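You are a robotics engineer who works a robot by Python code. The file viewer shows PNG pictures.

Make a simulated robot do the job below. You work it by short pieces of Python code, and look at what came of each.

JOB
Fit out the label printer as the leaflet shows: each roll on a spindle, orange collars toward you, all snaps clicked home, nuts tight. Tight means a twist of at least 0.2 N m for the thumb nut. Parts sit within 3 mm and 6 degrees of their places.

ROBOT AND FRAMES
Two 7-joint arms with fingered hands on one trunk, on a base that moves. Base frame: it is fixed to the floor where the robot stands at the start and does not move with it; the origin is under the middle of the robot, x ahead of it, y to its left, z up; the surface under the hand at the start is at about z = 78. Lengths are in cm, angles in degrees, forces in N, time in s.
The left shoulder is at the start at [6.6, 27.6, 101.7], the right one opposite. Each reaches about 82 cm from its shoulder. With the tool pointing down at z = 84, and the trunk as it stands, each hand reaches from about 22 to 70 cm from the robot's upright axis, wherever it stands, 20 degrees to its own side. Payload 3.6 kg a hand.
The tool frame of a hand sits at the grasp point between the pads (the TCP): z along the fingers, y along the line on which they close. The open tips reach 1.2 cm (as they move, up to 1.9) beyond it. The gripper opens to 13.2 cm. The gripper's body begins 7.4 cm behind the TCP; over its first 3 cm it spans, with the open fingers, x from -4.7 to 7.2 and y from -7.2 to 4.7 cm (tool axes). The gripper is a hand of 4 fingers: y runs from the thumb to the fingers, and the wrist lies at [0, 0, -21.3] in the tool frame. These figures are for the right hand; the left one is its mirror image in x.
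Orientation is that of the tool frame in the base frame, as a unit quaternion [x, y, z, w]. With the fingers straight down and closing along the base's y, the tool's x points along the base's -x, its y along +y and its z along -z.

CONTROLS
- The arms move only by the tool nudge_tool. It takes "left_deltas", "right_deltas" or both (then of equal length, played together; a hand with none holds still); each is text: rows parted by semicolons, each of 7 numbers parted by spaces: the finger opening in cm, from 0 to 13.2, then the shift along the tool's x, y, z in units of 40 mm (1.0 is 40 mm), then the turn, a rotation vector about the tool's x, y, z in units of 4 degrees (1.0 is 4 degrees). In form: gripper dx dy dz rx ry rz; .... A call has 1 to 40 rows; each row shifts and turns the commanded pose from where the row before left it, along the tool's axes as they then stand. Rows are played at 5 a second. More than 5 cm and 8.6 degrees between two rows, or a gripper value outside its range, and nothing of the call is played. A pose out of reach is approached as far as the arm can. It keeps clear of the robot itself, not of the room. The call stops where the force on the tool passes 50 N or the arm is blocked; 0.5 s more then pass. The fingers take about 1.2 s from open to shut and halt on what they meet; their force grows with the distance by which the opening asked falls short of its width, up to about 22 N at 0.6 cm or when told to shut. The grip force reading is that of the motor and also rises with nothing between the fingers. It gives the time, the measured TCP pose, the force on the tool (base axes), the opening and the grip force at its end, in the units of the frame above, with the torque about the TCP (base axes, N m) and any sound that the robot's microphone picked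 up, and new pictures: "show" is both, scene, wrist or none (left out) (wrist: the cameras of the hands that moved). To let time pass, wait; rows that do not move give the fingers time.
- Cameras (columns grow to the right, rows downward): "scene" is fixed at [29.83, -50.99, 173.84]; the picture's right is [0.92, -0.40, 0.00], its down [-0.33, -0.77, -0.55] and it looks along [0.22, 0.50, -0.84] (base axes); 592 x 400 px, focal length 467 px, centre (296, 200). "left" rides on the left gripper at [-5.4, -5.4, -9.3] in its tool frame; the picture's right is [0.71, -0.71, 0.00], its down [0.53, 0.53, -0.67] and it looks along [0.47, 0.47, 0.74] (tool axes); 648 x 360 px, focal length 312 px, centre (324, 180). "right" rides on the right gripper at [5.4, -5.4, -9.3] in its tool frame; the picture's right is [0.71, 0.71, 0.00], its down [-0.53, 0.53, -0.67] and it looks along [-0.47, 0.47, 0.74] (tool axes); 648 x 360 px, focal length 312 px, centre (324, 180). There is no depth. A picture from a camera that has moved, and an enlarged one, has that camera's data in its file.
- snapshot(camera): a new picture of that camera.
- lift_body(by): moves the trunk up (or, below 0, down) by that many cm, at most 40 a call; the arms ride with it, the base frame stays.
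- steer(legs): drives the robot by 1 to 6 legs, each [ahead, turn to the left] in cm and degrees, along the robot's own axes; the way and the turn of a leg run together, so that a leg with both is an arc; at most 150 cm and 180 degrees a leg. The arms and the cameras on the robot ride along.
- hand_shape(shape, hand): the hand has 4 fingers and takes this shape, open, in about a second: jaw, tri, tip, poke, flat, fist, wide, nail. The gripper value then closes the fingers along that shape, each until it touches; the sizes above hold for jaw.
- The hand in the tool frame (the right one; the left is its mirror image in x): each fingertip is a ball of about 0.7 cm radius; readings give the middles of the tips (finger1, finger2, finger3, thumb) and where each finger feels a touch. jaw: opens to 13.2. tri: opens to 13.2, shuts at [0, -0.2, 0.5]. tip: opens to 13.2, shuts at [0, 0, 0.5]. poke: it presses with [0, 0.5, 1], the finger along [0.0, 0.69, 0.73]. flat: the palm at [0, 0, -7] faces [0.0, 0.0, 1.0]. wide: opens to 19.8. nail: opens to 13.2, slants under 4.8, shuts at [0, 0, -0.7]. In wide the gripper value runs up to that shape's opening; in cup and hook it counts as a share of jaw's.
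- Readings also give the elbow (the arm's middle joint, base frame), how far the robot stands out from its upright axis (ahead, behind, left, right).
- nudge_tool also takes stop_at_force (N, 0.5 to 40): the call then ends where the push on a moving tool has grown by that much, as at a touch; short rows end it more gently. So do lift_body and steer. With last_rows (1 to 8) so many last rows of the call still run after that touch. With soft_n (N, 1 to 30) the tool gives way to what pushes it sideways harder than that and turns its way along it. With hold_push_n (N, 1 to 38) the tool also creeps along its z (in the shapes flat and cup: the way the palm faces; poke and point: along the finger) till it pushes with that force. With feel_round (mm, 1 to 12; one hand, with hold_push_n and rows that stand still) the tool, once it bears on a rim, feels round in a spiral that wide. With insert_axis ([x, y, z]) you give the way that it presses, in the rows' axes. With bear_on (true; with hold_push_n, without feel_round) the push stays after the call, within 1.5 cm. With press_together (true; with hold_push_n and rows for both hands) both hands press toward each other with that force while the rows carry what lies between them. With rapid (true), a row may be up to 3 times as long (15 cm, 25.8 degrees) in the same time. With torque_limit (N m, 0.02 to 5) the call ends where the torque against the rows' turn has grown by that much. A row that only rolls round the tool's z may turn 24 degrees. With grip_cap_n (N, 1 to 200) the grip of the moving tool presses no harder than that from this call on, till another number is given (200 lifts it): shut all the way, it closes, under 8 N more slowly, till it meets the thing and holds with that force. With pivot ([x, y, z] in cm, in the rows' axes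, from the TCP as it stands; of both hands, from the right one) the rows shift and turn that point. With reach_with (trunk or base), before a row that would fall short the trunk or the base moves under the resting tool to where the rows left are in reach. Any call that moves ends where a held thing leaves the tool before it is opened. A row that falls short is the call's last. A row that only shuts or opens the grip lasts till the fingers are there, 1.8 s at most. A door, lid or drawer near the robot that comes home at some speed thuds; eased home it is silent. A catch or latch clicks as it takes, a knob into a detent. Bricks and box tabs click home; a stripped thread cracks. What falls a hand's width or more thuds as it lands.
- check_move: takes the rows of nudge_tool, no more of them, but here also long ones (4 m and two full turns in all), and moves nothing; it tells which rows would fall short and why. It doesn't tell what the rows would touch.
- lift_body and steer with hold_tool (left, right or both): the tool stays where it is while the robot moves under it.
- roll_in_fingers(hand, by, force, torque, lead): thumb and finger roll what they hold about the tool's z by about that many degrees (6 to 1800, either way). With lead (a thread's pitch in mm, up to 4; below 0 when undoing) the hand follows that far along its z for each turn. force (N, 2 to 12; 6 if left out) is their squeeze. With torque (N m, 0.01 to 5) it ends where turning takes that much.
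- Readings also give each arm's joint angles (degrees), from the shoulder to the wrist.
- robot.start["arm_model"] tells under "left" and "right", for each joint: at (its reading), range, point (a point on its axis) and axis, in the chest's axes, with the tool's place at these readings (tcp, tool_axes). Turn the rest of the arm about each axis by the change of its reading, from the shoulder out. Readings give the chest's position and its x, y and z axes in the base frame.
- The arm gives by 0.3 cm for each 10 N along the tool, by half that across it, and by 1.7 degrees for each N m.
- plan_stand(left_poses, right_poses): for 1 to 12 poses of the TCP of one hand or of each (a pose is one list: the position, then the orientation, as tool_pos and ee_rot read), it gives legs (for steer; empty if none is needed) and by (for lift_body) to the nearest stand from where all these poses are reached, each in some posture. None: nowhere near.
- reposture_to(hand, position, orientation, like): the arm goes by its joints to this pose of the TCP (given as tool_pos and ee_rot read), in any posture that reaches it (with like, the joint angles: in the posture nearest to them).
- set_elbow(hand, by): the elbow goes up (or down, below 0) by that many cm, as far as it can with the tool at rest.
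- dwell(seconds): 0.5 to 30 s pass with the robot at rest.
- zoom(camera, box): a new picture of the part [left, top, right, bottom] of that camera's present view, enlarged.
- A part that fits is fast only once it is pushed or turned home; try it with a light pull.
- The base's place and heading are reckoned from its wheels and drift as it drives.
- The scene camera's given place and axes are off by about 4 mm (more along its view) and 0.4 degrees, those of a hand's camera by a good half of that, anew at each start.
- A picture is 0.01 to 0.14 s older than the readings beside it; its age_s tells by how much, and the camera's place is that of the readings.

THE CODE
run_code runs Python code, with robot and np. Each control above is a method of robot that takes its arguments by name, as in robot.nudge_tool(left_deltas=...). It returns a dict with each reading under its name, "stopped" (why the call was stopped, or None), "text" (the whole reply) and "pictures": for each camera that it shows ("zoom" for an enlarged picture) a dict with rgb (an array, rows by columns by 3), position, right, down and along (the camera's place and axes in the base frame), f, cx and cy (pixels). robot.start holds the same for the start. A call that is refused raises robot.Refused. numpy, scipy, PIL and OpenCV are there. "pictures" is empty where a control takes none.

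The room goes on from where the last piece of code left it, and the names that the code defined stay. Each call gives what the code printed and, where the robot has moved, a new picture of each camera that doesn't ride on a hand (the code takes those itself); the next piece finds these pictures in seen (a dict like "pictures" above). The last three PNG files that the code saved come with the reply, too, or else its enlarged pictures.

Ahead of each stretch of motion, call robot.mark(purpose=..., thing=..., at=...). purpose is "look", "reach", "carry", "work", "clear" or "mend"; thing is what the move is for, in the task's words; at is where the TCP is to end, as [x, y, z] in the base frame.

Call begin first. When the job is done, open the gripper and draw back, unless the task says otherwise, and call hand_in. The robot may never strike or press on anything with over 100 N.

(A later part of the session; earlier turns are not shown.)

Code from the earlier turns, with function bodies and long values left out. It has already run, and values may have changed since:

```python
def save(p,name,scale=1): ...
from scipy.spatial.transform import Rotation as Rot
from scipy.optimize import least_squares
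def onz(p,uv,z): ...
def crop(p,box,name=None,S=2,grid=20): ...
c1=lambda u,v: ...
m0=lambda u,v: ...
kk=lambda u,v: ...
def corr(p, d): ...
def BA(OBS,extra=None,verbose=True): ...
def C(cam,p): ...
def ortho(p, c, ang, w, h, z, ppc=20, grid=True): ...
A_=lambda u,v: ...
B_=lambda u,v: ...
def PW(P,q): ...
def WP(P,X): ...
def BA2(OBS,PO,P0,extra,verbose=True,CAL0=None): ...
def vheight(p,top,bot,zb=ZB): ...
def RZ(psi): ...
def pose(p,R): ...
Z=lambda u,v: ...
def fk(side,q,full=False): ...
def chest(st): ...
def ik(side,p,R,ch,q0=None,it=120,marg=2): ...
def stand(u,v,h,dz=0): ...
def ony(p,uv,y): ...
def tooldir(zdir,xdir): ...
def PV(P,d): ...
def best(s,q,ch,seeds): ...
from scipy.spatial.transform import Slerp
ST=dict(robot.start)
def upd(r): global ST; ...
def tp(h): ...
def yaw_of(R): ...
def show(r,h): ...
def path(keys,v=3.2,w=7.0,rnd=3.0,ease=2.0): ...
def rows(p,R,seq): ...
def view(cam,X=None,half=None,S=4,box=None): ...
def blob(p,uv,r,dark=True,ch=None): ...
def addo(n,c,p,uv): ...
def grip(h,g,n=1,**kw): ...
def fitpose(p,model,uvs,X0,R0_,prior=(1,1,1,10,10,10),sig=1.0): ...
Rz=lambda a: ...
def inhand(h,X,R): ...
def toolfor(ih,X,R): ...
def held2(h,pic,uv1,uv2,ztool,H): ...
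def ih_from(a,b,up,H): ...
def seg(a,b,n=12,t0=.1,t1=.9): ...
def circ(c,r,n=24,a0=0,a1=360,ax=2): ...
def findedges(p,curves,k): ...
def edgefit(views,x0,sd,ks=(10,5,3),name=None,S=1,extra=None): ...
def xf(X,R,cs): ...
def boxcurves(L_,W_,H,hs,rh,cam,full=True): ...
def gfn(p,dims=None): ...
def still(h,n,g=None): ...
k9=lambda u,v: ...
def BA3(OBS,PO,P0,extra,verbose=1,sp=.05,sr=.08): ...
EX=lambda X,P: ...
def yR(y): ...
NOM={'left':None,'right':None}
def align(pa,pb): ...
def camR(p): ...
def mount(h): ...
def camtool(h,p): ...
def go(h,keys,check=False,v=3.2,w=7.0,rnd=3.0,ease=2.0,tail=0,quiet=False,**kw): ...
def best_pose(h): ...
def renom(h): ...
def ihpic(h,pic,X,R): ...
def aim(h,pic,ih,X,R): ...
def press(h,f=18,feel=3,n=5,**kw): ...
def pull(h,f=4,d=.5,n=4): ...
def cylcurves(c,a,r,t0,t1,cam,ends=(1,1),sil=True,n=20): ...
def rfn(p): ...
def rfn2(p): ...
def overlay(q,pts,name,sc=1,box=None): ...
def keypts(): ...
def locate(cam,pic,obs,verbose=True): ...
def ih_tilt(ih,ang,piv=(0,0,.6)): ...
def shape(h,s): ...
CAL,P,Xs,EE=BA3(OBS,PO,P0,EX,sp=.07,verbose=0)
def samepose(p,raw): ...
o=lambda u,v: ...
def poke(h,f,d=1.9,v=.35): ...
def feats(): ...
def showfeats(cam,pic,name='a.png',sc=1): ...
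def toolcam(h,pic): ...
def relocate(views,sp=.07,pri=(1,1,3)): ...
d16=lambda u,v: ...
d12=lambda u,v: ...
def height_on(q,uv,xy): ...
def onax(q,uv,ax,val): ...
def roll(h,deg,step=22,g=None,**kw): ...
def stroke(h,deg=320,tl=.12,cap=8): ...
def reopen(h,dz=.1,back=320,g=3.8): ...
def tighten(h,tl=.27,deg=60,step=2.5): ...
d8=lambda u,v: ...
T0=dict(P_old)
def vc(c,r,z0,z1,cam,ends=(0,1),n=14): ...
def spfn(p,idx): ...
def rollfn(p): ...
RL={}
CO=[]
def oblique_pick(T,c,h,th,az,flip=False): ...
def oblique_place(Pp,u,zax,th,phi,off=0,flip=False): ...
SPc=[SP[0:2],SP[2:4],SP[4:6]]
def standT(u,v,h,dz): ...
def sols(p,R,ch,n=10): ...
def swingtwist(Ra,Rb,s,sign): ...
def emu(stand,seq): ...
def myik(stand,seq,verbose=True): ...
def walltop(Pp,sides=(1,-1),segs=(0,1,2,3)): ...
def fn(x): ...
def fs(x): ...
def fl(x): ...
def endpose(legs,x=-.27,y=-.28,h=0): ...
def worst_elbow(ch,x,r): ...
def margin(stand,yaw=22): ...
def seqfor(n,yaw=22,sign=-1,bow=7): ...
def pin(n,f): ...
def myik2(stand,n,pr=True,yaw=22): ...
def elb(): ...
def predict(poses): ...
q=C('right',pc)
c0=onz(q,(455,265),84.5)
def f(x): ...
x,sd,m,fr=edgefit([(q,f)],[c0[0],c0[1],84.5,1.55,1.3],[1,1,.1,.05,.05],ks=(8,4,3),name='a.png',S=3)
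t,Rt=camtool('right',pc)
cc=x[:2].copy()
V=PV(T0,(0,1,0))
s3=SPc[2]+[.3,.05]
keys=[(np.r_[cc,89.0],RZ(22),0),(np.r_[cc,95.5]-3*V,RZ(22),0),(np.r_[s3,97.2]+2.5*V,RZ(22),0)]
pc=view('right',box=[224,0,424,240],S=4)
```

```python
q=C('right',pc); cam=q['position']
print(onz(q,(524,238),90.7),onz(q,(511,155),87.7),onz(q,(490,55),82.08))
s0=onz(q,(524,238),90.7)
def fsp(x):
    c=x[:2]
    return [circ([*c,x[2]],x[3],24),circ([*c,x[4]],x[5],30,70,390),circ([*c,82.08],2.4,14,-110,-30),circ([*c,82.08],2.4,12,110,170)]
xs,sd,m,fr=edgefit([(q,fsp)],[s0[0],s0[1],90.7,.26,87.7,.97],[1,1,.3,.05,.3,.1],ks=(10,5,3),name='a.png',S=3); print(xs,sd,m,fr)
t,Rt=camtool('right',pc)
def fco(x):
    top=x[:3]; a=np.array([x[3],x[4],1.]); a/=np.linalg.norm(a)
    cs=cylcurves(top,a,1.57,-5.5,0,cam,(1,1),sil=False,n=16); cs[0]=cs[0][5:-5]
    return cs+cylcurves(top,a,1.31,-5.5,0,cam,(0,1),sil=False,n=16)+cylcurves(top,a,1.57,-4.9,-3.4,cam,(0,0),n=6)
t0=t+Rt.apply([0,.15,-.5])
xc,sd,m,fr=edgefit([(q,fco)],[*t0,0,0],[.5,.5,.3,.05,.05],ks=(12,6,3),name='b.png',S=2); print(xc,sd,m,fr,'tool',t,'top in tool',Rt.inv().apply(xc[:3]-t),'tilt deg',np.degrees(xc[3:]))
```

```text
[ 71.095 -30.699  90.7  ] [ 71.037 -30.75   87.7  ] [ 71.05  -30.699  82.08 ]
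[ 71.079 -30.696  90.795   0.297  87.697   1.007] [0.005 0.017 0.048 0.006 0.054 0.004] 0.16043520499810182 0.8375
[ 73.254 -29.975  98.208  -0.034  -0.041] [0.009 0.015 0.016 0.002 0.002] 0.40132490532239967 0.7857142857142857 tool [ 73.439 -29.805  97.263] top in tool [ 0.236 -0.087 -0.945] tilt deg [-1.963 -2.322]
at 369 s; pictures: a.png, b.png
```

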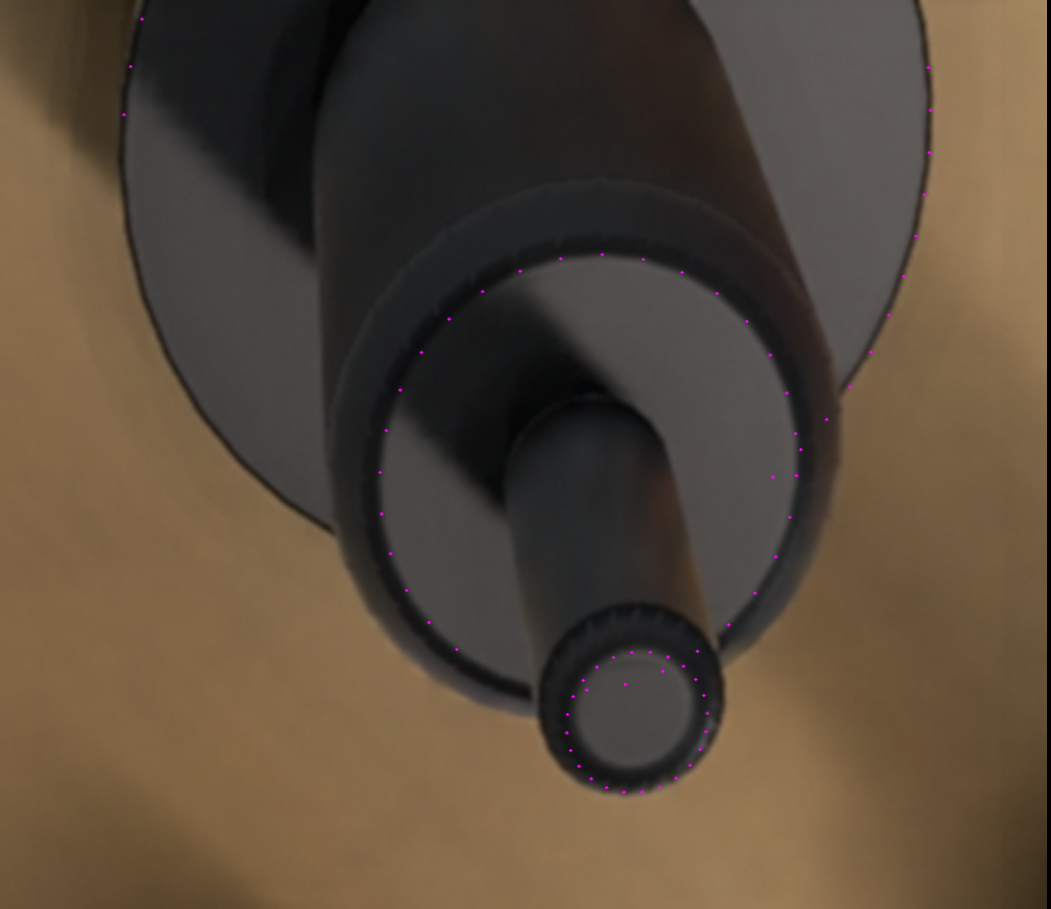

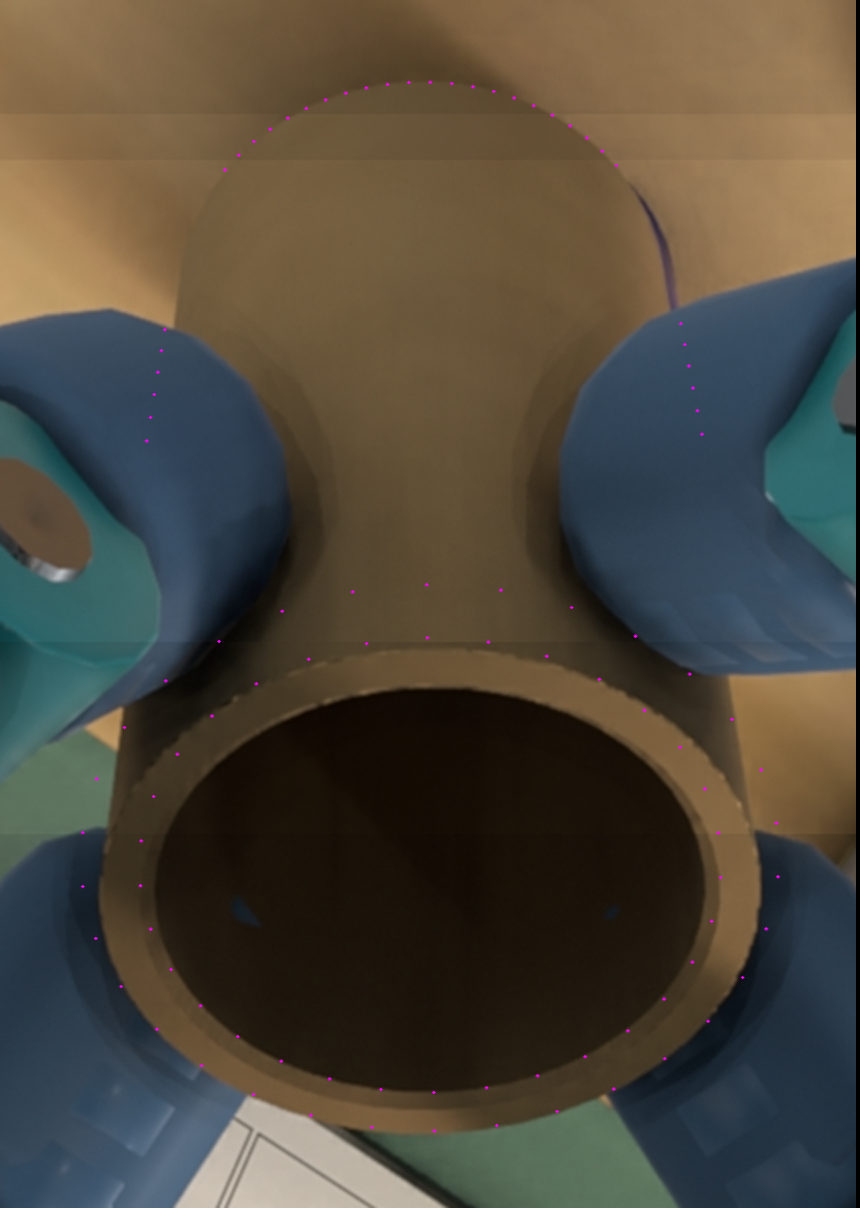

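```python
def fitcirc(q,uvs,r,x0,sdz=.5):
    """horizontal circle of radius r through picked picture points"""
    def f(x):
        return np.r_[[np.linalg.norm(onz(q,u,x[2])[:2]-x[:2])-r for u in uvs],(x[2]-x0[2])/sdz*.02]
    s=least_squares(f,x0); return s.x,s.fun.round(2)
t0,res=fitcirc(q,[(388,603),(388,844),(222,722),(552,722)],1.57,t+[0,0,.5]); print(t0,res)
def fco(x):
    top=x[:3]; a=np.array([x[3],x[4],1.]); a/=np.linalg.norm(a)
    cs=cylcurves(top,a,1.57,-5.5,0,cam,(1,1),sil=False,n=16); cs[0]=cs[0][3:-3]
    return cs+cylcurves(top,a,1.57,-2.,-0.3,cam,(0,0),n=4)
xc,sd,m,fr=edgefit([(q,fco)],[*t0,0,0],[.5,.5,.3,.05,.05],ks=(8,4,3),name='b.png',S=1.5); print(xc,sd,m,fr,'tool',t,'top in tool',Rt.inv().apply(xc[:3]-t),'tilt deg',np.degrees(xc[3:]))
```

```text
[ 73.492 -29.429  97.748] [-0.01 -0.01  0.01  0.01 -0.  ]
[ 73.456 -29.521  97.871  -0.005   0.024] [0.005 0.011 0.013 0.002 0.002] 0.35176961498847714 0.8636363636363636 tool [ 73.439 -29.805  97.263] top in tool [-0.123  0.256 -0.609] tilt deg [-0.301  1.397]
at 369 s; pictures: b.png
```

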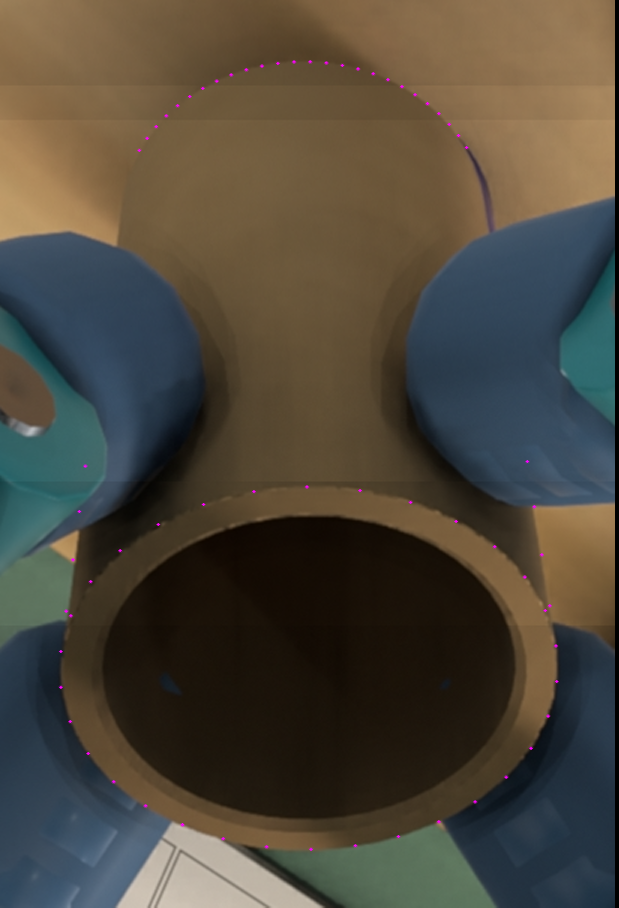

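```python
SPn={2:np.array([71.07,-30.71])}
tg=NOM['right'][0][:2]+np.array([-2.37,-1.08]); print(tg)
go('right',[(np.r_[tg,96.6],RZ(22),0),(np.r_[tg,93.4],RZ(22),0)],v=1.6,rnd=.8)
r=go('right',[(np.r_[tg,86.85],RZ(22),0)],v=.6,ease=1,stop_at_force=3.5); print('elbow',elb(),ST['right_fingertips'])
pc=view('right',box=[224,0,424,260],S=4); save(pc,'a.png')
```

```text
[ 71.156 -30.955]
t 370.9 stop None | pos [ 71.23 -30.89  93.28] uv [50.43   4.745] yaw 21.68 z [ 0.    -0.002 -1.   ] F [-0.2, -0.5, -0.4] T [0.01, 0.0, 0.01] gap 2.61 gf 5.2
   > right_touch: [[1.47, 0.05, 0.46], [0.01, 1.63, 0.49], [-1.59, -0.04, 0.53], [0.04, -1.42, 0.5]]
   > right joints allow a turn about the tool's z of: [230.0, -110.0]
   err [ 0.101  0.09  -0.015] [-0.097 -0.019 -0.317] rows 6 q [64.9, 83.2, -74.3, 98.6, 93.4, -74.6, -60.3]
t 374.5 stop stopped in row 12 (right hand): the force on the tool changed by as much as was asked; the commanded pose now lies on the row's line, as far along as the tool got | pos [ 71.15 -30.89  87.06] uv [50.401  4.671] yaw 22.26 z [ 0.003  0.007 -1.   ] F [-0.1, 0.1, 2.3] T [0.02, 0.0, -0.02] gap 2.62 gf 5.1
   > right_touch: [[1.44, -0.09, 0.48], [-0.03, 1.55, 0.49], [-1.6, -0.02, 0.46], [-0.04, -1.4, 0.53]]
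   > right joints allow a turn about the tool's z of: [230.0, -110.0]
   > stopped in row 12 (right hand): the force on the tool changed by as much as was asked; the commanded pose now lies on the row's line, as far along as the tool got
   err [0.029 0.061 0.202] [ 0.383 -0.145  0.226] rows 12 q [58.9, 78.7, -75.9, 95.3, 89.1, -67.7, -60.7]
elbow [ 61.6 -21.4 119.1] [[1.89, 0.0, 0.52], [-0.02, 2.12, 0.52], [-1.93, 0.03, 0.53], [0.02, -1.77, 0.56]]
at 375 s; pictures: scene, a.png
```

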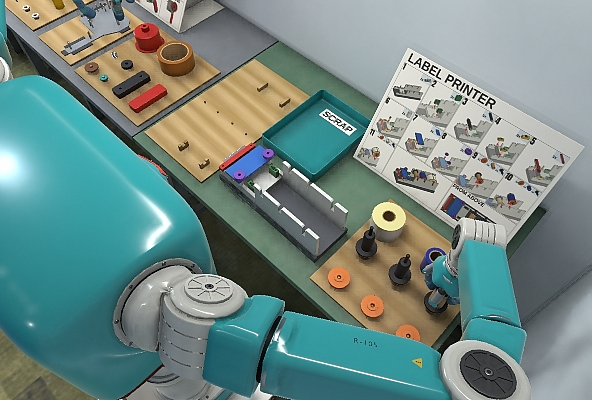

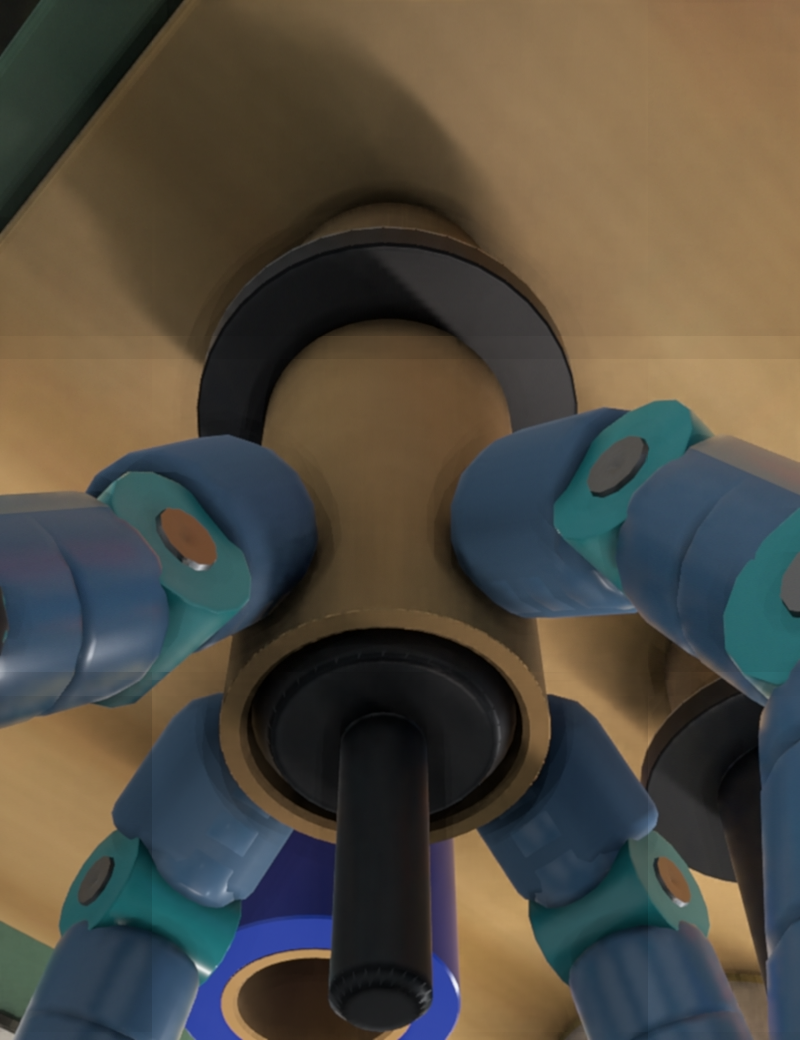

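```python
print(ST['stands out'],ST['robot x, y, heading'],WP(T0,[*ST['robot x, y, heading'][:2],0]),elb())
c3=CO[2][:2]+[.05,.1]; s3=SPn[2]
pp,Rp=oblique_pick(T0,s3,85.1,40,-22)
predict([(np.r_[s3,93],RZ(22)),(np.r_[c3,90],RZ(22)),(np.r_[c3,85],RZ(22)),(np.r_[c3,80.5],RZ(22)),(np.r_[c3,88],RZ(22)),(np.r_[(c3+s3)/2,93],RZ(22)),(np.r_[s3,93],RZ(22)),(np.r_[s3,88.5],RZ(22)),(np.r_[s3,93],RZ(22)),(pp-6*Rp.apply([0,0,1]),Rp),(pp,Rp),(pp+[0,0,6],Rp)])
```

```text
[49.7, 25.8, 60.2, 62.3] [13.35, -6.19, 22.2] [  6.213 -40.775   0.   ] [ 61.6 -21.4 119.1]
    [ 64.  82. -74.  99.  93. -75. -60.] e 0.01 elbow [ 61.9 -21.8 121.8] worst 61.8
    [ 56.  94. -76. 118.  88. -65. -52.] e 0.01 elbow [ 64.1 -27.8 123.6] worst 64.3
    [ 52.  89. -79. 114.  82. -60. -51.] e 0.01 elbow [ 63.9 -26.4 121.1] worst 63.9
    [ 49.  85. -81. 110.  78. -56. -50.] e 0.01 elbow [ 63.5 -25.2 118.5] worst 63.3
    [ 55.  92. -77. 117.  85. -63. -52.] e 0.00 elbow [ 64.1 -27.3 122.7] worst 64.2
    [ 62.  90. -74. 110.  92. -71. -56.] e 0.02 elbow [ 63.3 -25.2 123.3] worst 63.4
    [ 64.  82. -74.  99.  93. -75. -60.] e 0.01 elbow [ 61.9 -21.8 121.8] worst 61.8
    [ 60.  79. -76.  96.  90. -70. -60.] e 0.00 elbow [ 61.6 -21.1 119.8] worst 61.4
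    [ 64.  82. -74.  99.  93. -75. -60.] e 0.01 elbow [ 61.9 -21.8 121.9] worst 61.8
    [ 45.  90. -75. 134.  24. -65.  13.] e 0.00 elbow [ 64.4 -27.7 120.3] worst 64.2
    [ 44.  83. -77. 122.  21. -59.  11.] e 0.01 elbow [ 63.6 -25.7 117.1] worst 63.2
    [ 49.  90. -74. 128.  31. -61.   7.] e 0.02 elbow [ 64.1 -26.9 120.9] worst 64.0
at 375 s; pictures: none, as the robot has not moved
```

```python
robot.mark(purpose='reach',thing='orange collar',at=[*map(float,c3),80.5])
grip('right',4.3,grip_cap_n=200)
p=NOM['right'][0]; YC=-15
keys=[(p+[0,0,5.5],RZ(18),4.8),(np.r_[(c3+s3)/2,93.5],RZ(0),5.8),(np.r_[c3,90],RZ(YC),6.2),(np.r_[c3,85.5],RZ(YC),6.2)]
go('right',keys,v=2.8,rnd=2); print('elbow',elb(),ST['stands out'])
pc=view('right',box=[204,20,444,340],S=3); save(pc,'a.png')
```

```text
t 375.7 stop None | pos [ 71.23 -30.96  86.97] uv [50.495  4.721] yaw 22.26 z [ 0.003  0.007 -1.   ] F [0.5, 0.4, 0.4] T [0.0, 0.02, 0.01] gap 4.33 gf 0.1
   > left_mean force: [-0.08, -0.08, 0.03]
   > right_mean force: [0.11, -0.03, 0.9]
   > right joints allow a turn about the tool's z of: [230.0, -110.0]
   tips [[2.86, -0.05, 0.5], [0.03, 2.78, 0.54], [-2.8, -0.02, 0.47], [-0.1, -2.86, 0.46]]
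t 378.4 stop None | pos [ 62.51 -34.17  85.34] uv [50.401 -4.571] yaw -15.06 z [-0.006 -0.003 -1.   ] F [-0.6, -0.6, 0.3] T [-0.01, 0.02, 0.05] gap 6.15 gf 0.1
   > right joints allow a turn about the tool's z of: [180.0, -160.0]
   err [-0.02  -0.028 -0.056] [-0.164  0.325 -0.057] rows 11 q [50.6, 89.8, -76.4, 114.6, 82.5, -61.2, -14.2]
elbow [ 63.8 -26.8 121.1] [40.7, 25.3, 60.2, 65.0]
at 378 s; pictures: scene, a.png
```

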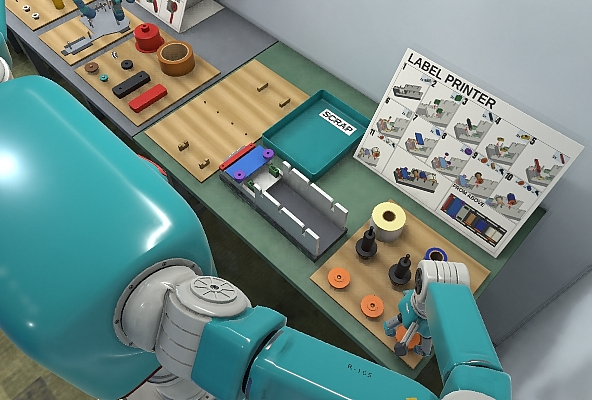

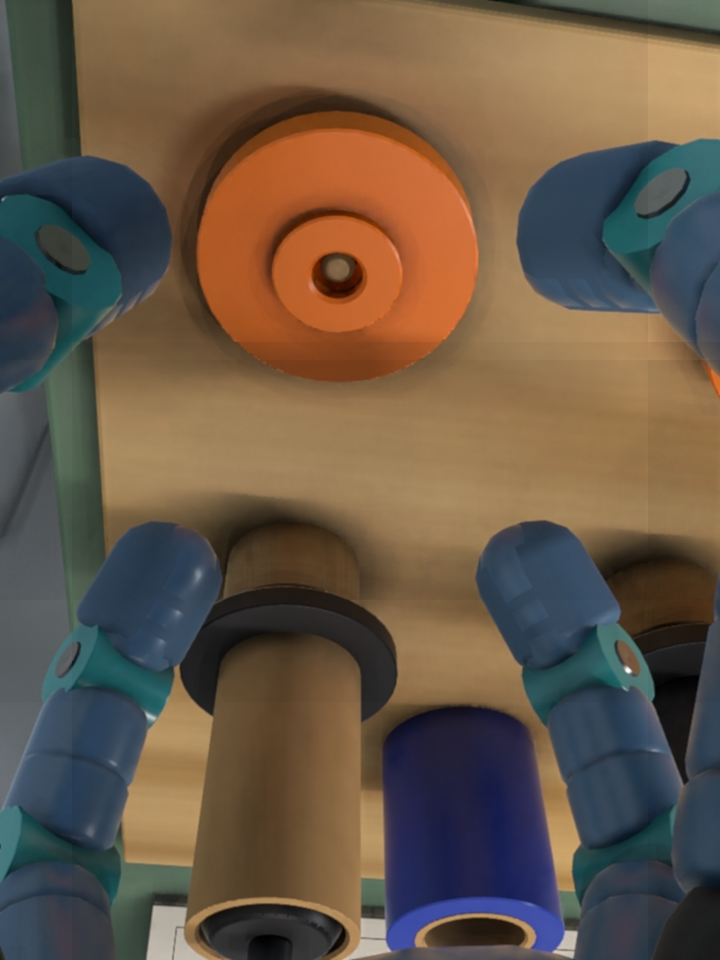

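```python
q=C('right',pc); c0=onz(q,(338,273),80.64); print(c0)
def fcol(x): return [circ([x[0],x[1],x[2]],x[3],36),circ([x[0],x[1],x[2]+.26],x[4],24)]
x,sd,m,fr=edgefit([(q,fcol)],[c0[0],c0[1],80.38,2.38,1.06],[1,1,.1,.03,.03],ks=(8,4,3),name='a.png',S=2); print(x,sd,m,fr)
t,Rt=camtool('right',pc); print('tool by picture',t,'NOM',NOM['right'][0],'read',tp('right')[0])
tg=NOM['right'][0]+(x[:3]-t); print(tg)
```

```text
[ 62.875 -34.167  80.64 ]
[ 62.797 -34.226  80.634   2.379   1.087] [0.087 0.045 0.178 0.03  0.014] 0.31162203285192935 0.9833333333333333
tool by picture [ 62.592 -34.161  85.548] NOM [ 62.559 -34.154  85.466] read [ 62.51 -34.17  85.34]
[ 62.764 -34.219  80.552]
at 378 s; pictures: a.png
```

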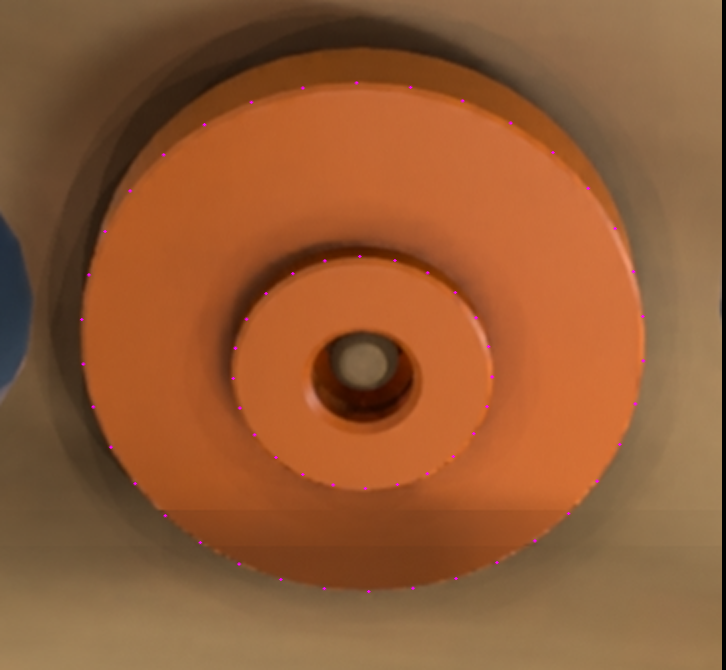

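```python
tg=NOM['right'][0]+np.array([.2,-.05,-4.86])
go('right',[(np.r_[tg[:2],83.5],RZ(YC),6.0),(tg,RZ(YC),5.7)],v=2.0,rnd=1)
grip('right',0,2,grip_cap_n=18)
pc=view('right',box=[204,60,444,300],S=3); save(pc,'a.png')
```

```text
t 379.9 stop None | pos [ 62.92 -34.29  80.62] uv [50.659 -4.23 ] yaw -15.06 z [ 0.003 -0.006 -1.   ] F [-0.9, 0.2, -0.1] T [0.0, 0.03, 0.0] gap 5.64 gf 0.0
   > right joints allow a turn about the tool's z of: [180.0, -160.0]
   err [ 0.118 -0.029  0.047] [-0.338 -0.206 -0.055] rows 5 q [47.7, 84.1, -80.0, 109.1, 77.2, -56.2, -13.0]
t 381.2 stop None | pos [ 62.92 -34.29  80.63] uv [50.659 -4.23 ] yaw -15.06 z [ 0.003 -0.006 -1.   ] F [-0.4, -0.6, 0.1] T [-0.02, 0.0, -0.02] gap 4.14 gf 17.7
   > left_mean force: [0.41, -0.04, -0.07]
   > right_mean force: [0.11, -0.18, 0.23]
   > right_touch: [[2.4, 0.04, 0.54], [-0.02, 2.45, 0.45], [-2.42, -0.03, 0.4], [0.02, -2.25, 0.55]]
   > right joints allow a turn about the tool's z of: [180.0, -160.0]
   tips [[2.66, 0.01, 0.42], [-0.04, 2.78, 0.52], [-2.7, 0.06, 0.4], [-0.01, -2.58, 0.55]]
at 381 s; pictures: scene, a.png
```

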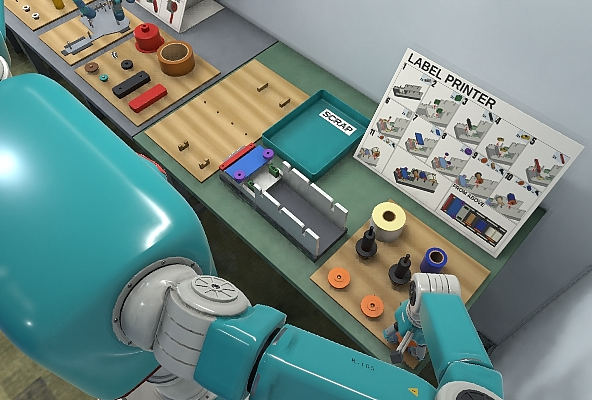

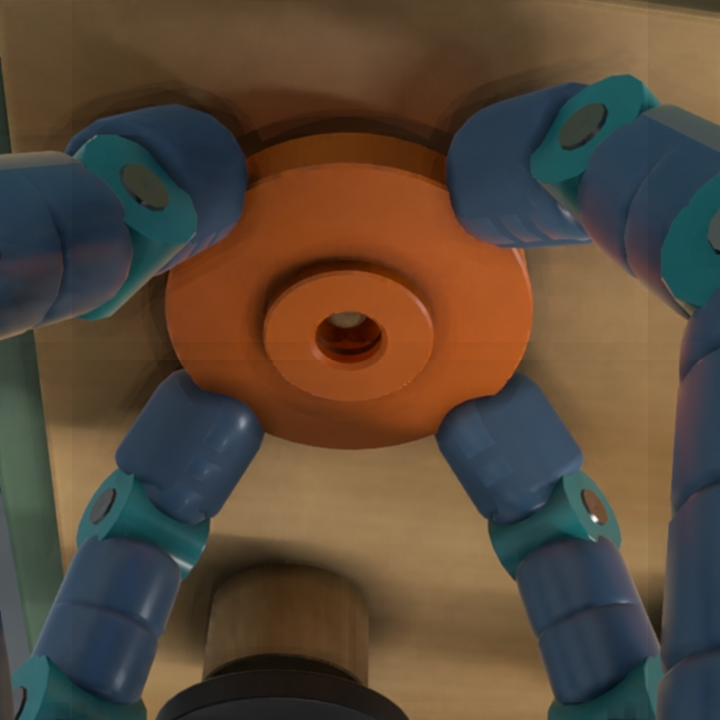

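```python
robot.mark(purpose='carry',thing='orange collar',at=[*map(float,s3),88.7])
p=NOM['right'][0]; vd=RZ(YC).apply([-.707,.707,0]); print(vd)
keys=[(p+[0,0,3.5],RZ(YC),0),(np.r_[s3,90.0]-7.2*vd,RZ(YC),0),(np.r_[s3,92.5]-4.6*vd,RZ(YC),0)]
go('right',keys,v=2.4,rnd=1.5); print('elbow',elb(),ST['right_fingertips'])
pc=view('right',box=[234,90,414,290],S=4); save(pc,'a.png')
```

```text
[0.866 0.5   0.   ]
t 383.2 stop None | pos [ 67.15 -32.91  92.68] uv [50.87   0.214] yaw -15.06 z [ 0.     0.002 -1.   ] F [-0.2, -1.1, -0.1] T [0.01, -0.01, 0.01] gap 4.14 gf 17.7
   > right_touch: [[2.3, -0.01, 0.49], [-0.03, 2.44, 0.45], [-2.39, -0.04, 0.31], [-0.03, -2.16, 0.51]]
   > right joints allow a turn about the tool's z of: [190.0, -150.0]
   err [0.031 0.058 0.106] [ 0.078 -0.05  -0.025] rows 8 q [58.3, 89.6, -71.8, 108.5, 91.4, -70.9, -20.5]
elbow [ 63.4 -25.8 123.3] [[2.66, 0.01, 0.42], [-0.04, 2.78, 0.52], [-2.7, 0.06, 0.4], [-0.01, -2.58, 0.55]]
at 383 s; pictures: scene, a.png
```

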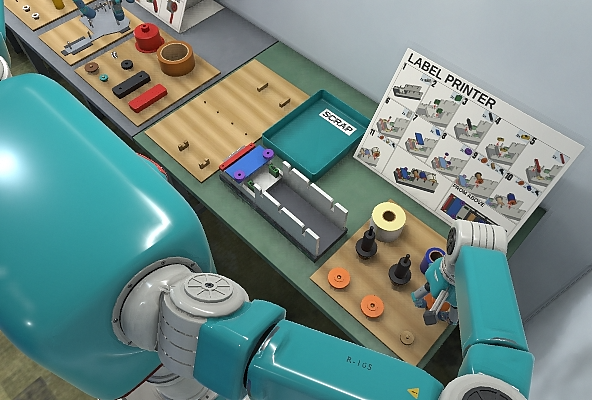

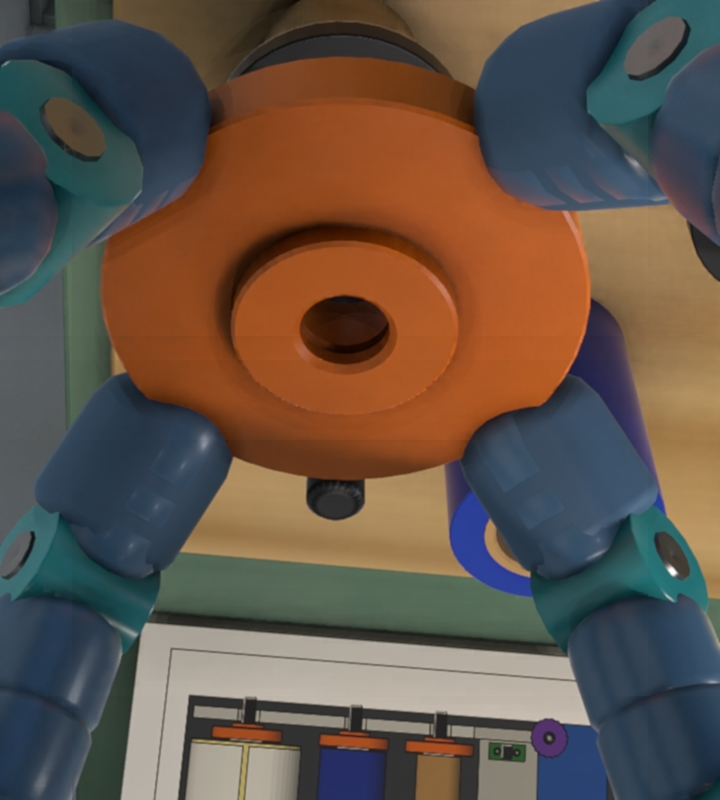

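```python
q=C('right',pc); cam=q['position']; t,Rt=camtool('right',pc); print('tool',t,'NOM',NOM['right'][0],'read',tp('right')[0])
def collar_fit(q,t,Rt,name='a.png',uv=None):
    cam=q['position']
    def cv_(x):
        a=np.array([x[3],x[4],1.]); a/=np.linalg.norm(a); e1=vd-a*(vd@a); e1/=np.linalg.norm(e1); e2=np.cross(a,e1)
        def arc(h,r,a0,a1,n): an=np.radians(np.linspace(a0,a1,n))[:,None]; return x[:3]+a*h+r*(np.cos(an)*e1+np.sin(an)*e2)
        return [arc(-.02,2.39,-22,22,10),arc(-.02,2.39,68,105,8),arc(-.02,2.39,-105,-68,8),arc(-.02,2.39,160,200,10),arc(-.78,2.39,160,200,10),arc(.27,x[5],-110,110,20)]
    x0=t+Rt.apply([0,.1,.25]) if uv is None else onz(q,uv,t[2]+.02)-[0,0,.27]
    return edgefit([(q,cv_)],[*x0,0,0,1.09],[.5,.5,.3,.04,.04,.02],ks=(10,5,3),name=name,S=1.5)
xc,sd,m,fr=collar_fit(q,t,Rt,uv=(345,328)); print(xc,sd,m,fr,'in tool',Rt.inv().apply(xc[:3]-t),'tilt',np.degrees(xc[3:5]))
for z in(90.7,90.8): print('tip',onz(q,(335,501.5),z))
def ffl(x): return [circ([x[0],x[1],82.08],2.4,14,180,245)]
print(edgefit([(q,ffl)],s3,[.3,.3],ks=(8,4,3),name='b.png',S=3))
```

```text
tool [ 67.087 -32.993  92.533] NOM [ 67.096 -32.992  92.532] read [ 67.15 -32.91  92.68]
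[ 67.139 -32.878  92.442   0.002  -0.015   1.098] [0.01  0.006 0.015 0.004 0.005 0.004] 0.5197273630598616 0.9696969696969697 in tool [-0.02   0.125  0.091] tilt [ 0.131 -0.86 ]
tip [ 71.315 -30.702  90.7  ]
tip [ 71.216 -30.755  90.8  ]
(array([ 71.139, -30.794]), array([0.011, 0.017]), 0.19140155084027424, 0.9285714285714286)
at 383 s; pictures: a.png, b.png
```

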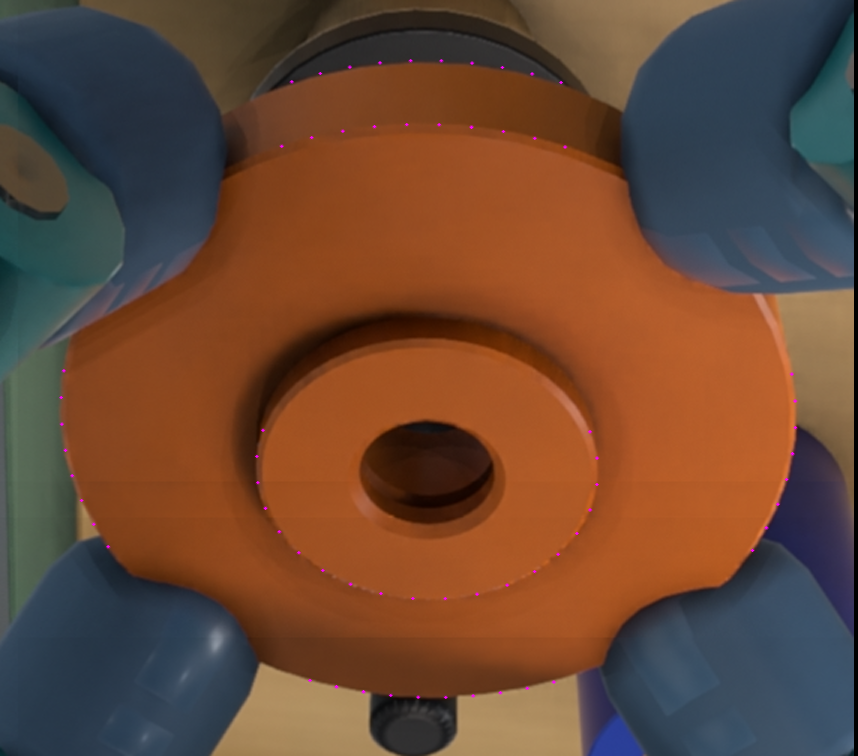

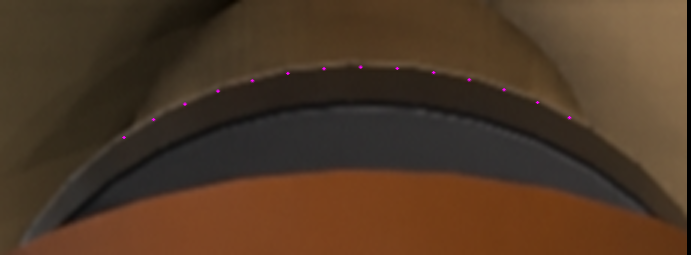

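```python
tg=NOM['right'][0][:2]+np.array([4.08,2.13])
go('right',[(np.r_[tg,92.8]-.6*vd,RZ(YC),0),(np.r_[tg,92.2],RZ(YC),0)],v=1.6,rnd=.5,quiet=True)
r=go('right',[(np.r_[tg,88.4],RZ(YC),0)],v=.5,ease=1,stop_at_force=3.5); print('elbow',elb(),ST['right_fingertips'])
pc=view('right',box=[234,70,414,310],S=4); save(pc,'a.png')
```

```text
t 387.2 stop stopped in row 9 (right hand): the force on the tool changed by as much as was asked; the commanded pose now lies on the row's line, as far along as the tool got | pos [ 71.25 -30.85  88.78] uv [50.399  4.778] yaw -15.06 z [ 0.002 -0.    -1.   ] F [-0.8, 0.5, 1.5] T [-0.02, 0.04, -0.03] gap 4.17 gf 18.0
   > right_touch: [[2.3, -0.01, 0.45], [0.05, 2.45, 0.51], [-2.45, -0.03, 0.5], [0.07, -2.18, 0.47]]
   > right joints allow a turn about the tool's z of: [190.0, -140.0]
   > heard: snap
   > stopped in row 9 (right hand): the force on the tool changed by as much as was asked; the commanded pose now lies on the row's line, as far along as the tool got
   err [0.016 0.015 0.409] [-0.048 -0.07  -0.077] rows 9 q [60.3, 79.8, -75.2, 96.3, 90.0, -70.0, -23.3]
elbow [ 61.7 -21.6 119.9] [[2.66, 0.01, 0.42], [-0.04, 2.78, 0.52], [-2.7, 0.06, 0.4], [-0.01, -2.58, 0.55]]
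at 387 s; pictures: scene, a.png
```

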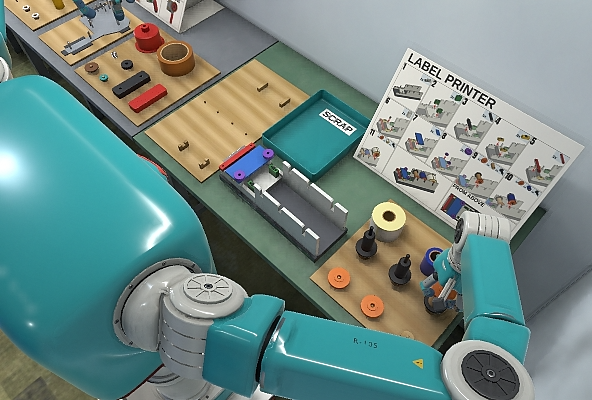

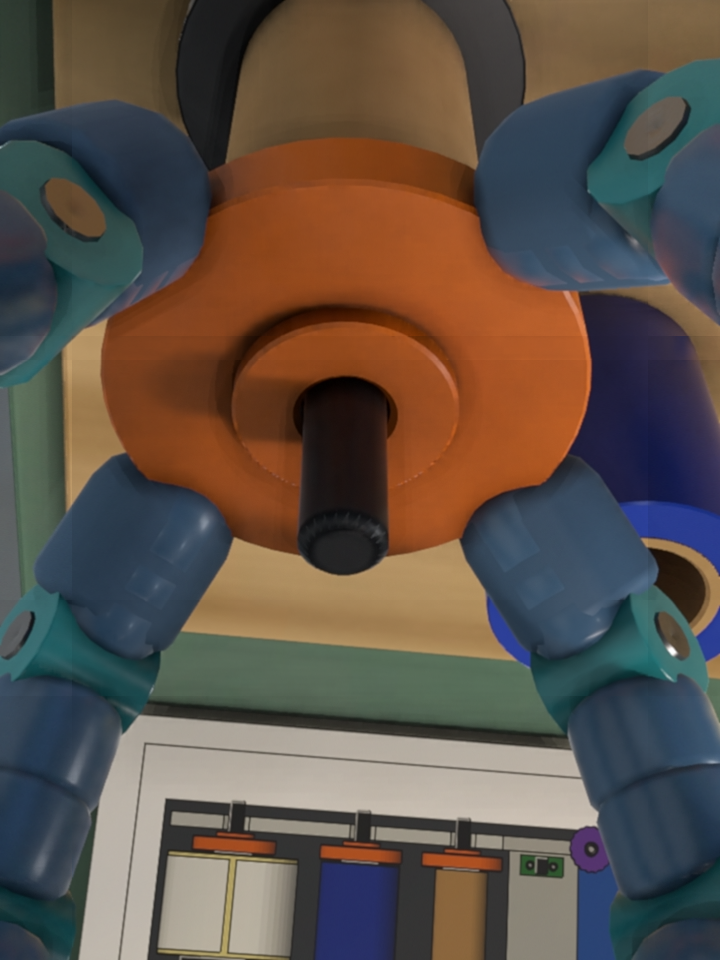

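```python
robot.mark(purpose='work',thing='orange collar',at=[*map(float,tp('right')[0][:2]),88.7])
r=press('right',10,feel=None,n=3)
pc2=view('right',box=[234,40,414,240],S=4); save(pc2,'a.png')
q=C('right',pc2); t,Rt=camtool('right',pc2); xc,sd,m,fr=collar_fit(q,t,Rt,'b.png',uv=(345,328+200)); print(xc,sd,m,fr,'in tool',Rt.inv().apply(xc[:3]-t),'tilt',np.degrees(xc[3:5]),'tool',t)
```

```text
t 388.3 stop None | pos [ 71.24 -30.93  88.83] uv [50.471  4.741] yaw -15.17 z [ 0.002 -0.    -1.   ] F [-0.8, 0.0, 8.6] T [-0.06, 0.02, -0.01] gap 4.18 gf 18.0
   > left_mean force: [-0.03, -0.13, -0.04]
   > right_mean force: [-0.77, -0.31, 6.61]
   > right_touch: [[2.31, -0.01, 0.47], [0.01, 2.39, 0.51], [-2.3, 0.06, 0.44], [-0.01, -2.17, 0.46]]
   > right joints allow a turn about the tool's z of: [190.0, -140.0]
   moved [-0.01 -0.08  0.05]
[ 71.347 -30.771  88.824  -0.007  -0.012   1.098] [0.016 0.009 0.022 0.006 0.006 0.005] 0.5047926216662411 0.8787878787878788 in tool [-0.029  0.149  0.034] tilt [-0.384 -0.665] tool [ 71.28  -30.908  88.857]
at 388 s; pictures: scene, a.png, b.png
```

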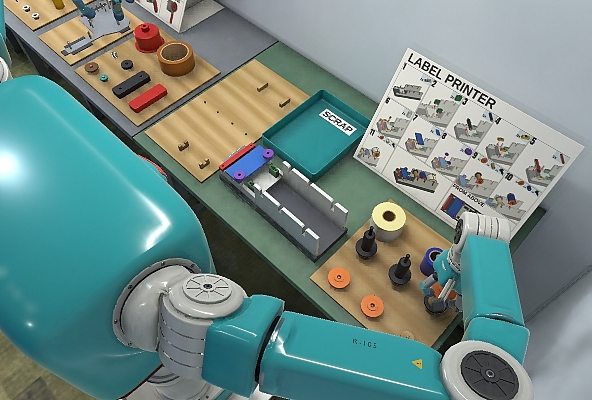

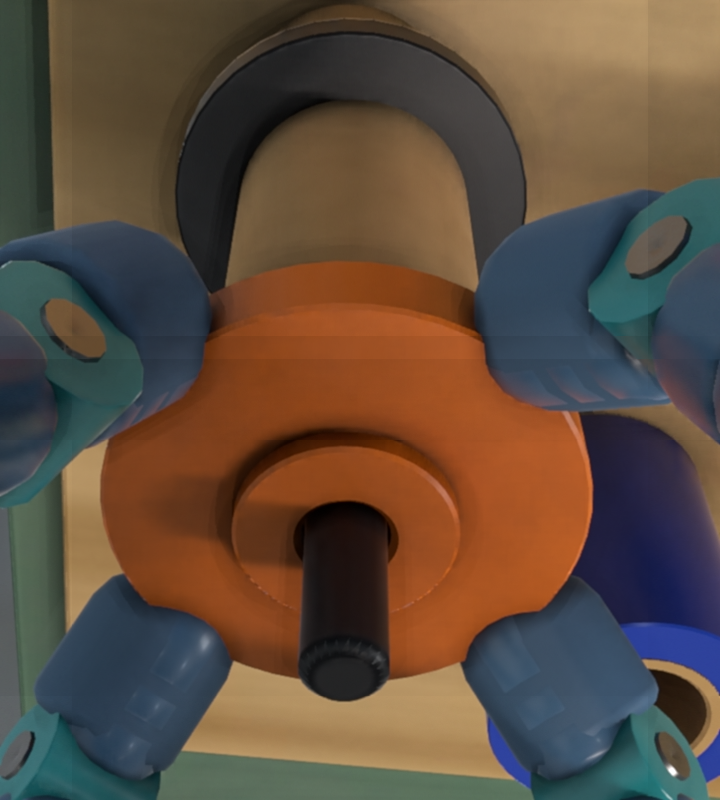

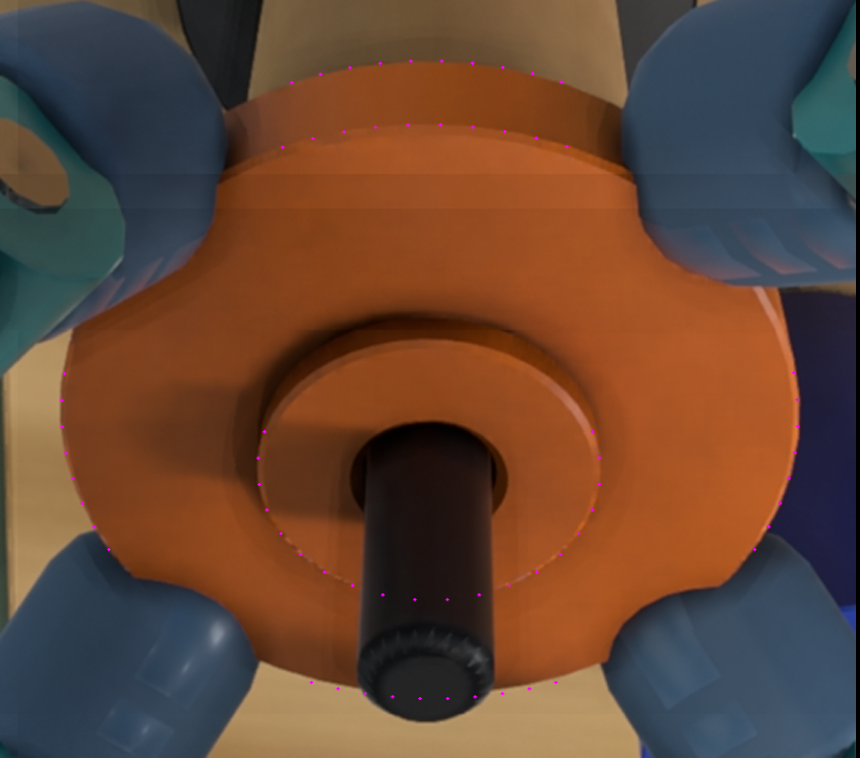

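```python
s3=np.array([71.27,-30.76]); SPn[2]=s3
def carry_keys(pp,Rp,pl,Rl,up=12,hov=6,bow=6,N=6,arch=3):
    A=pp+[0,0,up]; B=pl+[0,0,hov]; ks=[(pp+[0,0,3.5],Rp)]
    for t in np.linspace(0,1,N+1): ks.append((A+(B-A)*t+(V*bow+[0,0,arch])*np.sin(np.pi*t),swingtwist(Rp,Rl,t,-1)[0]))
    return ks
for az in(-22,20):
    pp,Rp=oblique_pick(T0,s3,85.25,40,az); pl,Rl=oblique_place(P,P['s1'],86.65,40,-8)
    ks=[(pp,Rp)]+carry_keys(pp,Rp,pl,Rl)+[(pl,Rl)]; print(az,swingtwist(Rp,Rl,1,-1)[1]); predict(ks)
    p,R=NOM['right']; print(robot.check_move(right_deltas=rows(p,R,[(a,b,4) for a,b in ks]))['text'].split('\n')[0])
```

```text
-22 -200.52105774533004
    [ 46.  83. -79. 121.  22. -59.  12.] e 0.00 elbow [ 63.4 -25.5 117.6] worst 63.2
    [ 49.  87. -78. 125.  27. -60.   9.] e 0.01 elbow [ 63.8 -26.2 119.8] worst 63.7
    [ 58.  96. -74. 131.  42. -63.   1.] e 0.00 elbow [ 64.1 -28.4 124.7] worst 64.4
    [ 66.  84. -77. 132.  40. -73. -26.] e 0.00 elbow [ 62.  -22.5 122.7] worst 62.2
    [ 74.  72. -82. 130.  39. -80. -51.] e 0.01 elbow [ 58.2 -16.5 122. ] worst 58.6
    [ 82.  59. -90. 128.  38. -86. -74.] e 0.01 elbow [ 52.7 -11.3 122.3] worst 53.7
    [ 89.  45. -97. 126.  39. -89. -95.] e 0.01 elbow [ 45.4  -7.4 123.2] worst 47.8
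    [  96.   29. -104.  122.   42.  -92. -115.] e 0.00 elbow [ 36.2  -5.3 124. ] worst 41.0
    [ 102.   11. -108.  115.   47.  -92. -137.] e 0.01 elbow [ 26.1  -6.2 124.2] worst 33.9
    [  96.    6. -114.  108.   41.  -90. -134.] e 0.01 elbow [ 24.8  -6.5 119.6] worst 34.6
every row is in reach
20 -170.601449167401
    [ 39.  92. -76. 111.  46. -14. -48.] e 0.01 elbow [ 64.8 -29.6 120.4] worst 64.5
    [ 46.  97. -79. 114.  55. -15. -53.] e 0.02 elbow [ 64.8 -30.3 123. ] worst 64.8
    [ 58. 106. -80. 120.  81. -22. -73.] e 0.01 elbow [ 64.4 -33.2 127.6] worst 65.1
    [ 61.  96. -77. 127.  53. -36. -69.] e 0.00 elbow [ 64.  -28.5 125.3] worst 64.4
    [ 67.  83. -78. 130.  42. -53. -81.] e 0.00 elbow [ 61.9 -22.2 122.9] worst 62.1
    [ 74.  69. -83. 131.  35. -68. -97.] e 0.00 elbow [ 57.3 -15.4 121.4] worst 57.7
    [  82.   52.  -91.  130.   32.  -82. -112.] e 0.00 elbow [ 49.8  -9.4 120.9] worst 51.1
    [  89.   33.  -98.  125.   34.  -93. -126.] e 0.00 elbow [ 39.6  -5.6 120.9] worst 42.8
    [  95.   13. -103.  115.   42.  -98. -143.] e 0.01 elbow [ 28.3  -5.6 120.8] worst 33.9
    [  89.    9. -109.  108.   36.  -95. -140.] e 0.01 elbow [ 27.2  -6.1 116.7] worst 34.6
every row is in reach
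at 388 s; pictures: scene
```

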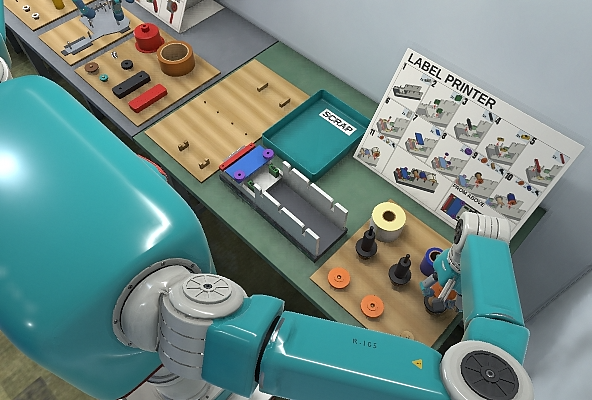

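```python
pp,Rp=oblique_pick(T0,s3,85.25,40,-22)
robot.mark(purpose='reach',thing='spindle with cardboard core',at=pp.tolist())
grip('right',5.4,grip_cap_n=200); renom('right')
shape('right','tip')
p,R=NOM['right']; mid=Slerp([0,1],Rot.concatenate([R,Rp]))(.7)
keys=[(pp+[0,0,2.2],mid,7.0),(pp+[0,0,.5],Rp,5.4)]
go('right',keys,v=1.6,w=6,rnd=1); print('elbow',elb(),ST['right_fingertips'])
p,R=NOM['right']; print('tips world',[ (p+R.apply(t)).round(2) for t in ST['right_fingertips']])
pc=view('right',box=[124,0,524,360],S=2); save(pc,'a.png',1.3)
```

```text
t 390.1 stop None | pos [ 71.26 -30.89  88.83] uv [50.44   4.773] yaw -15.06 z [ 0.  0. -1.] F [0.2, 0.2, -0.5] T [0.0, 0.01, 0.03] gap 5.38 gf 0.0
   > left_mean force: [0.2, 0.01, -0.19]
   > right_mean force: [-0.63, -0.28, 1.68]
   > right joints allow a turn about the tool's z of: [190.0, -140.0]
   tips [[3.31, -0.08, 0.48], [-0.03, 3.34, 0.43], [-3.32, -0.06, 0.53], [0.01, -3.36, 0.49]]
tip 12.85 [[9.34, -0.01, -0.76], [-0.01, 7.1, 0.62], [-9.37, 0.02, -0.79], [-0.01, -7.29, 0.64]]
t 393.5 stop None | pos [ 70.85 -30.86  85.4 ] uv [50.267  4.401] yaw 0.00 z [ 0.645  0.    -0.765] F [-1.0, 1.0, -0.5] T [-0.02, 0.02, -0.01] gap 4.99 gf 0.0
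   > right joints allow a turn about the tool's z of: [270.0, -220.0]
   err [-0.093 -0.043 -0.625] [-0.022 -0.103  0.094] rows 10 q [44.3, 83.6, -77.8, 121.6, 21.1, -58.7, 11.5]
elbow [ 63.6 -26.  117.3] [[9.36, 0.06, -0.74], [0.04, 2.57, 0.28], [-9.35, 0.03, -0.64], [0.06, -2.83, 0.48]]
tips world [array([ 63.22, -30.74,  80.04]), array([ 71.01, -28.23,  85.27]), array([ 77.59, -30.78,  92.02]), array([ 71.12, -33.63,  85.1 ])]
at 394 s; pictures: scene, a.png
```

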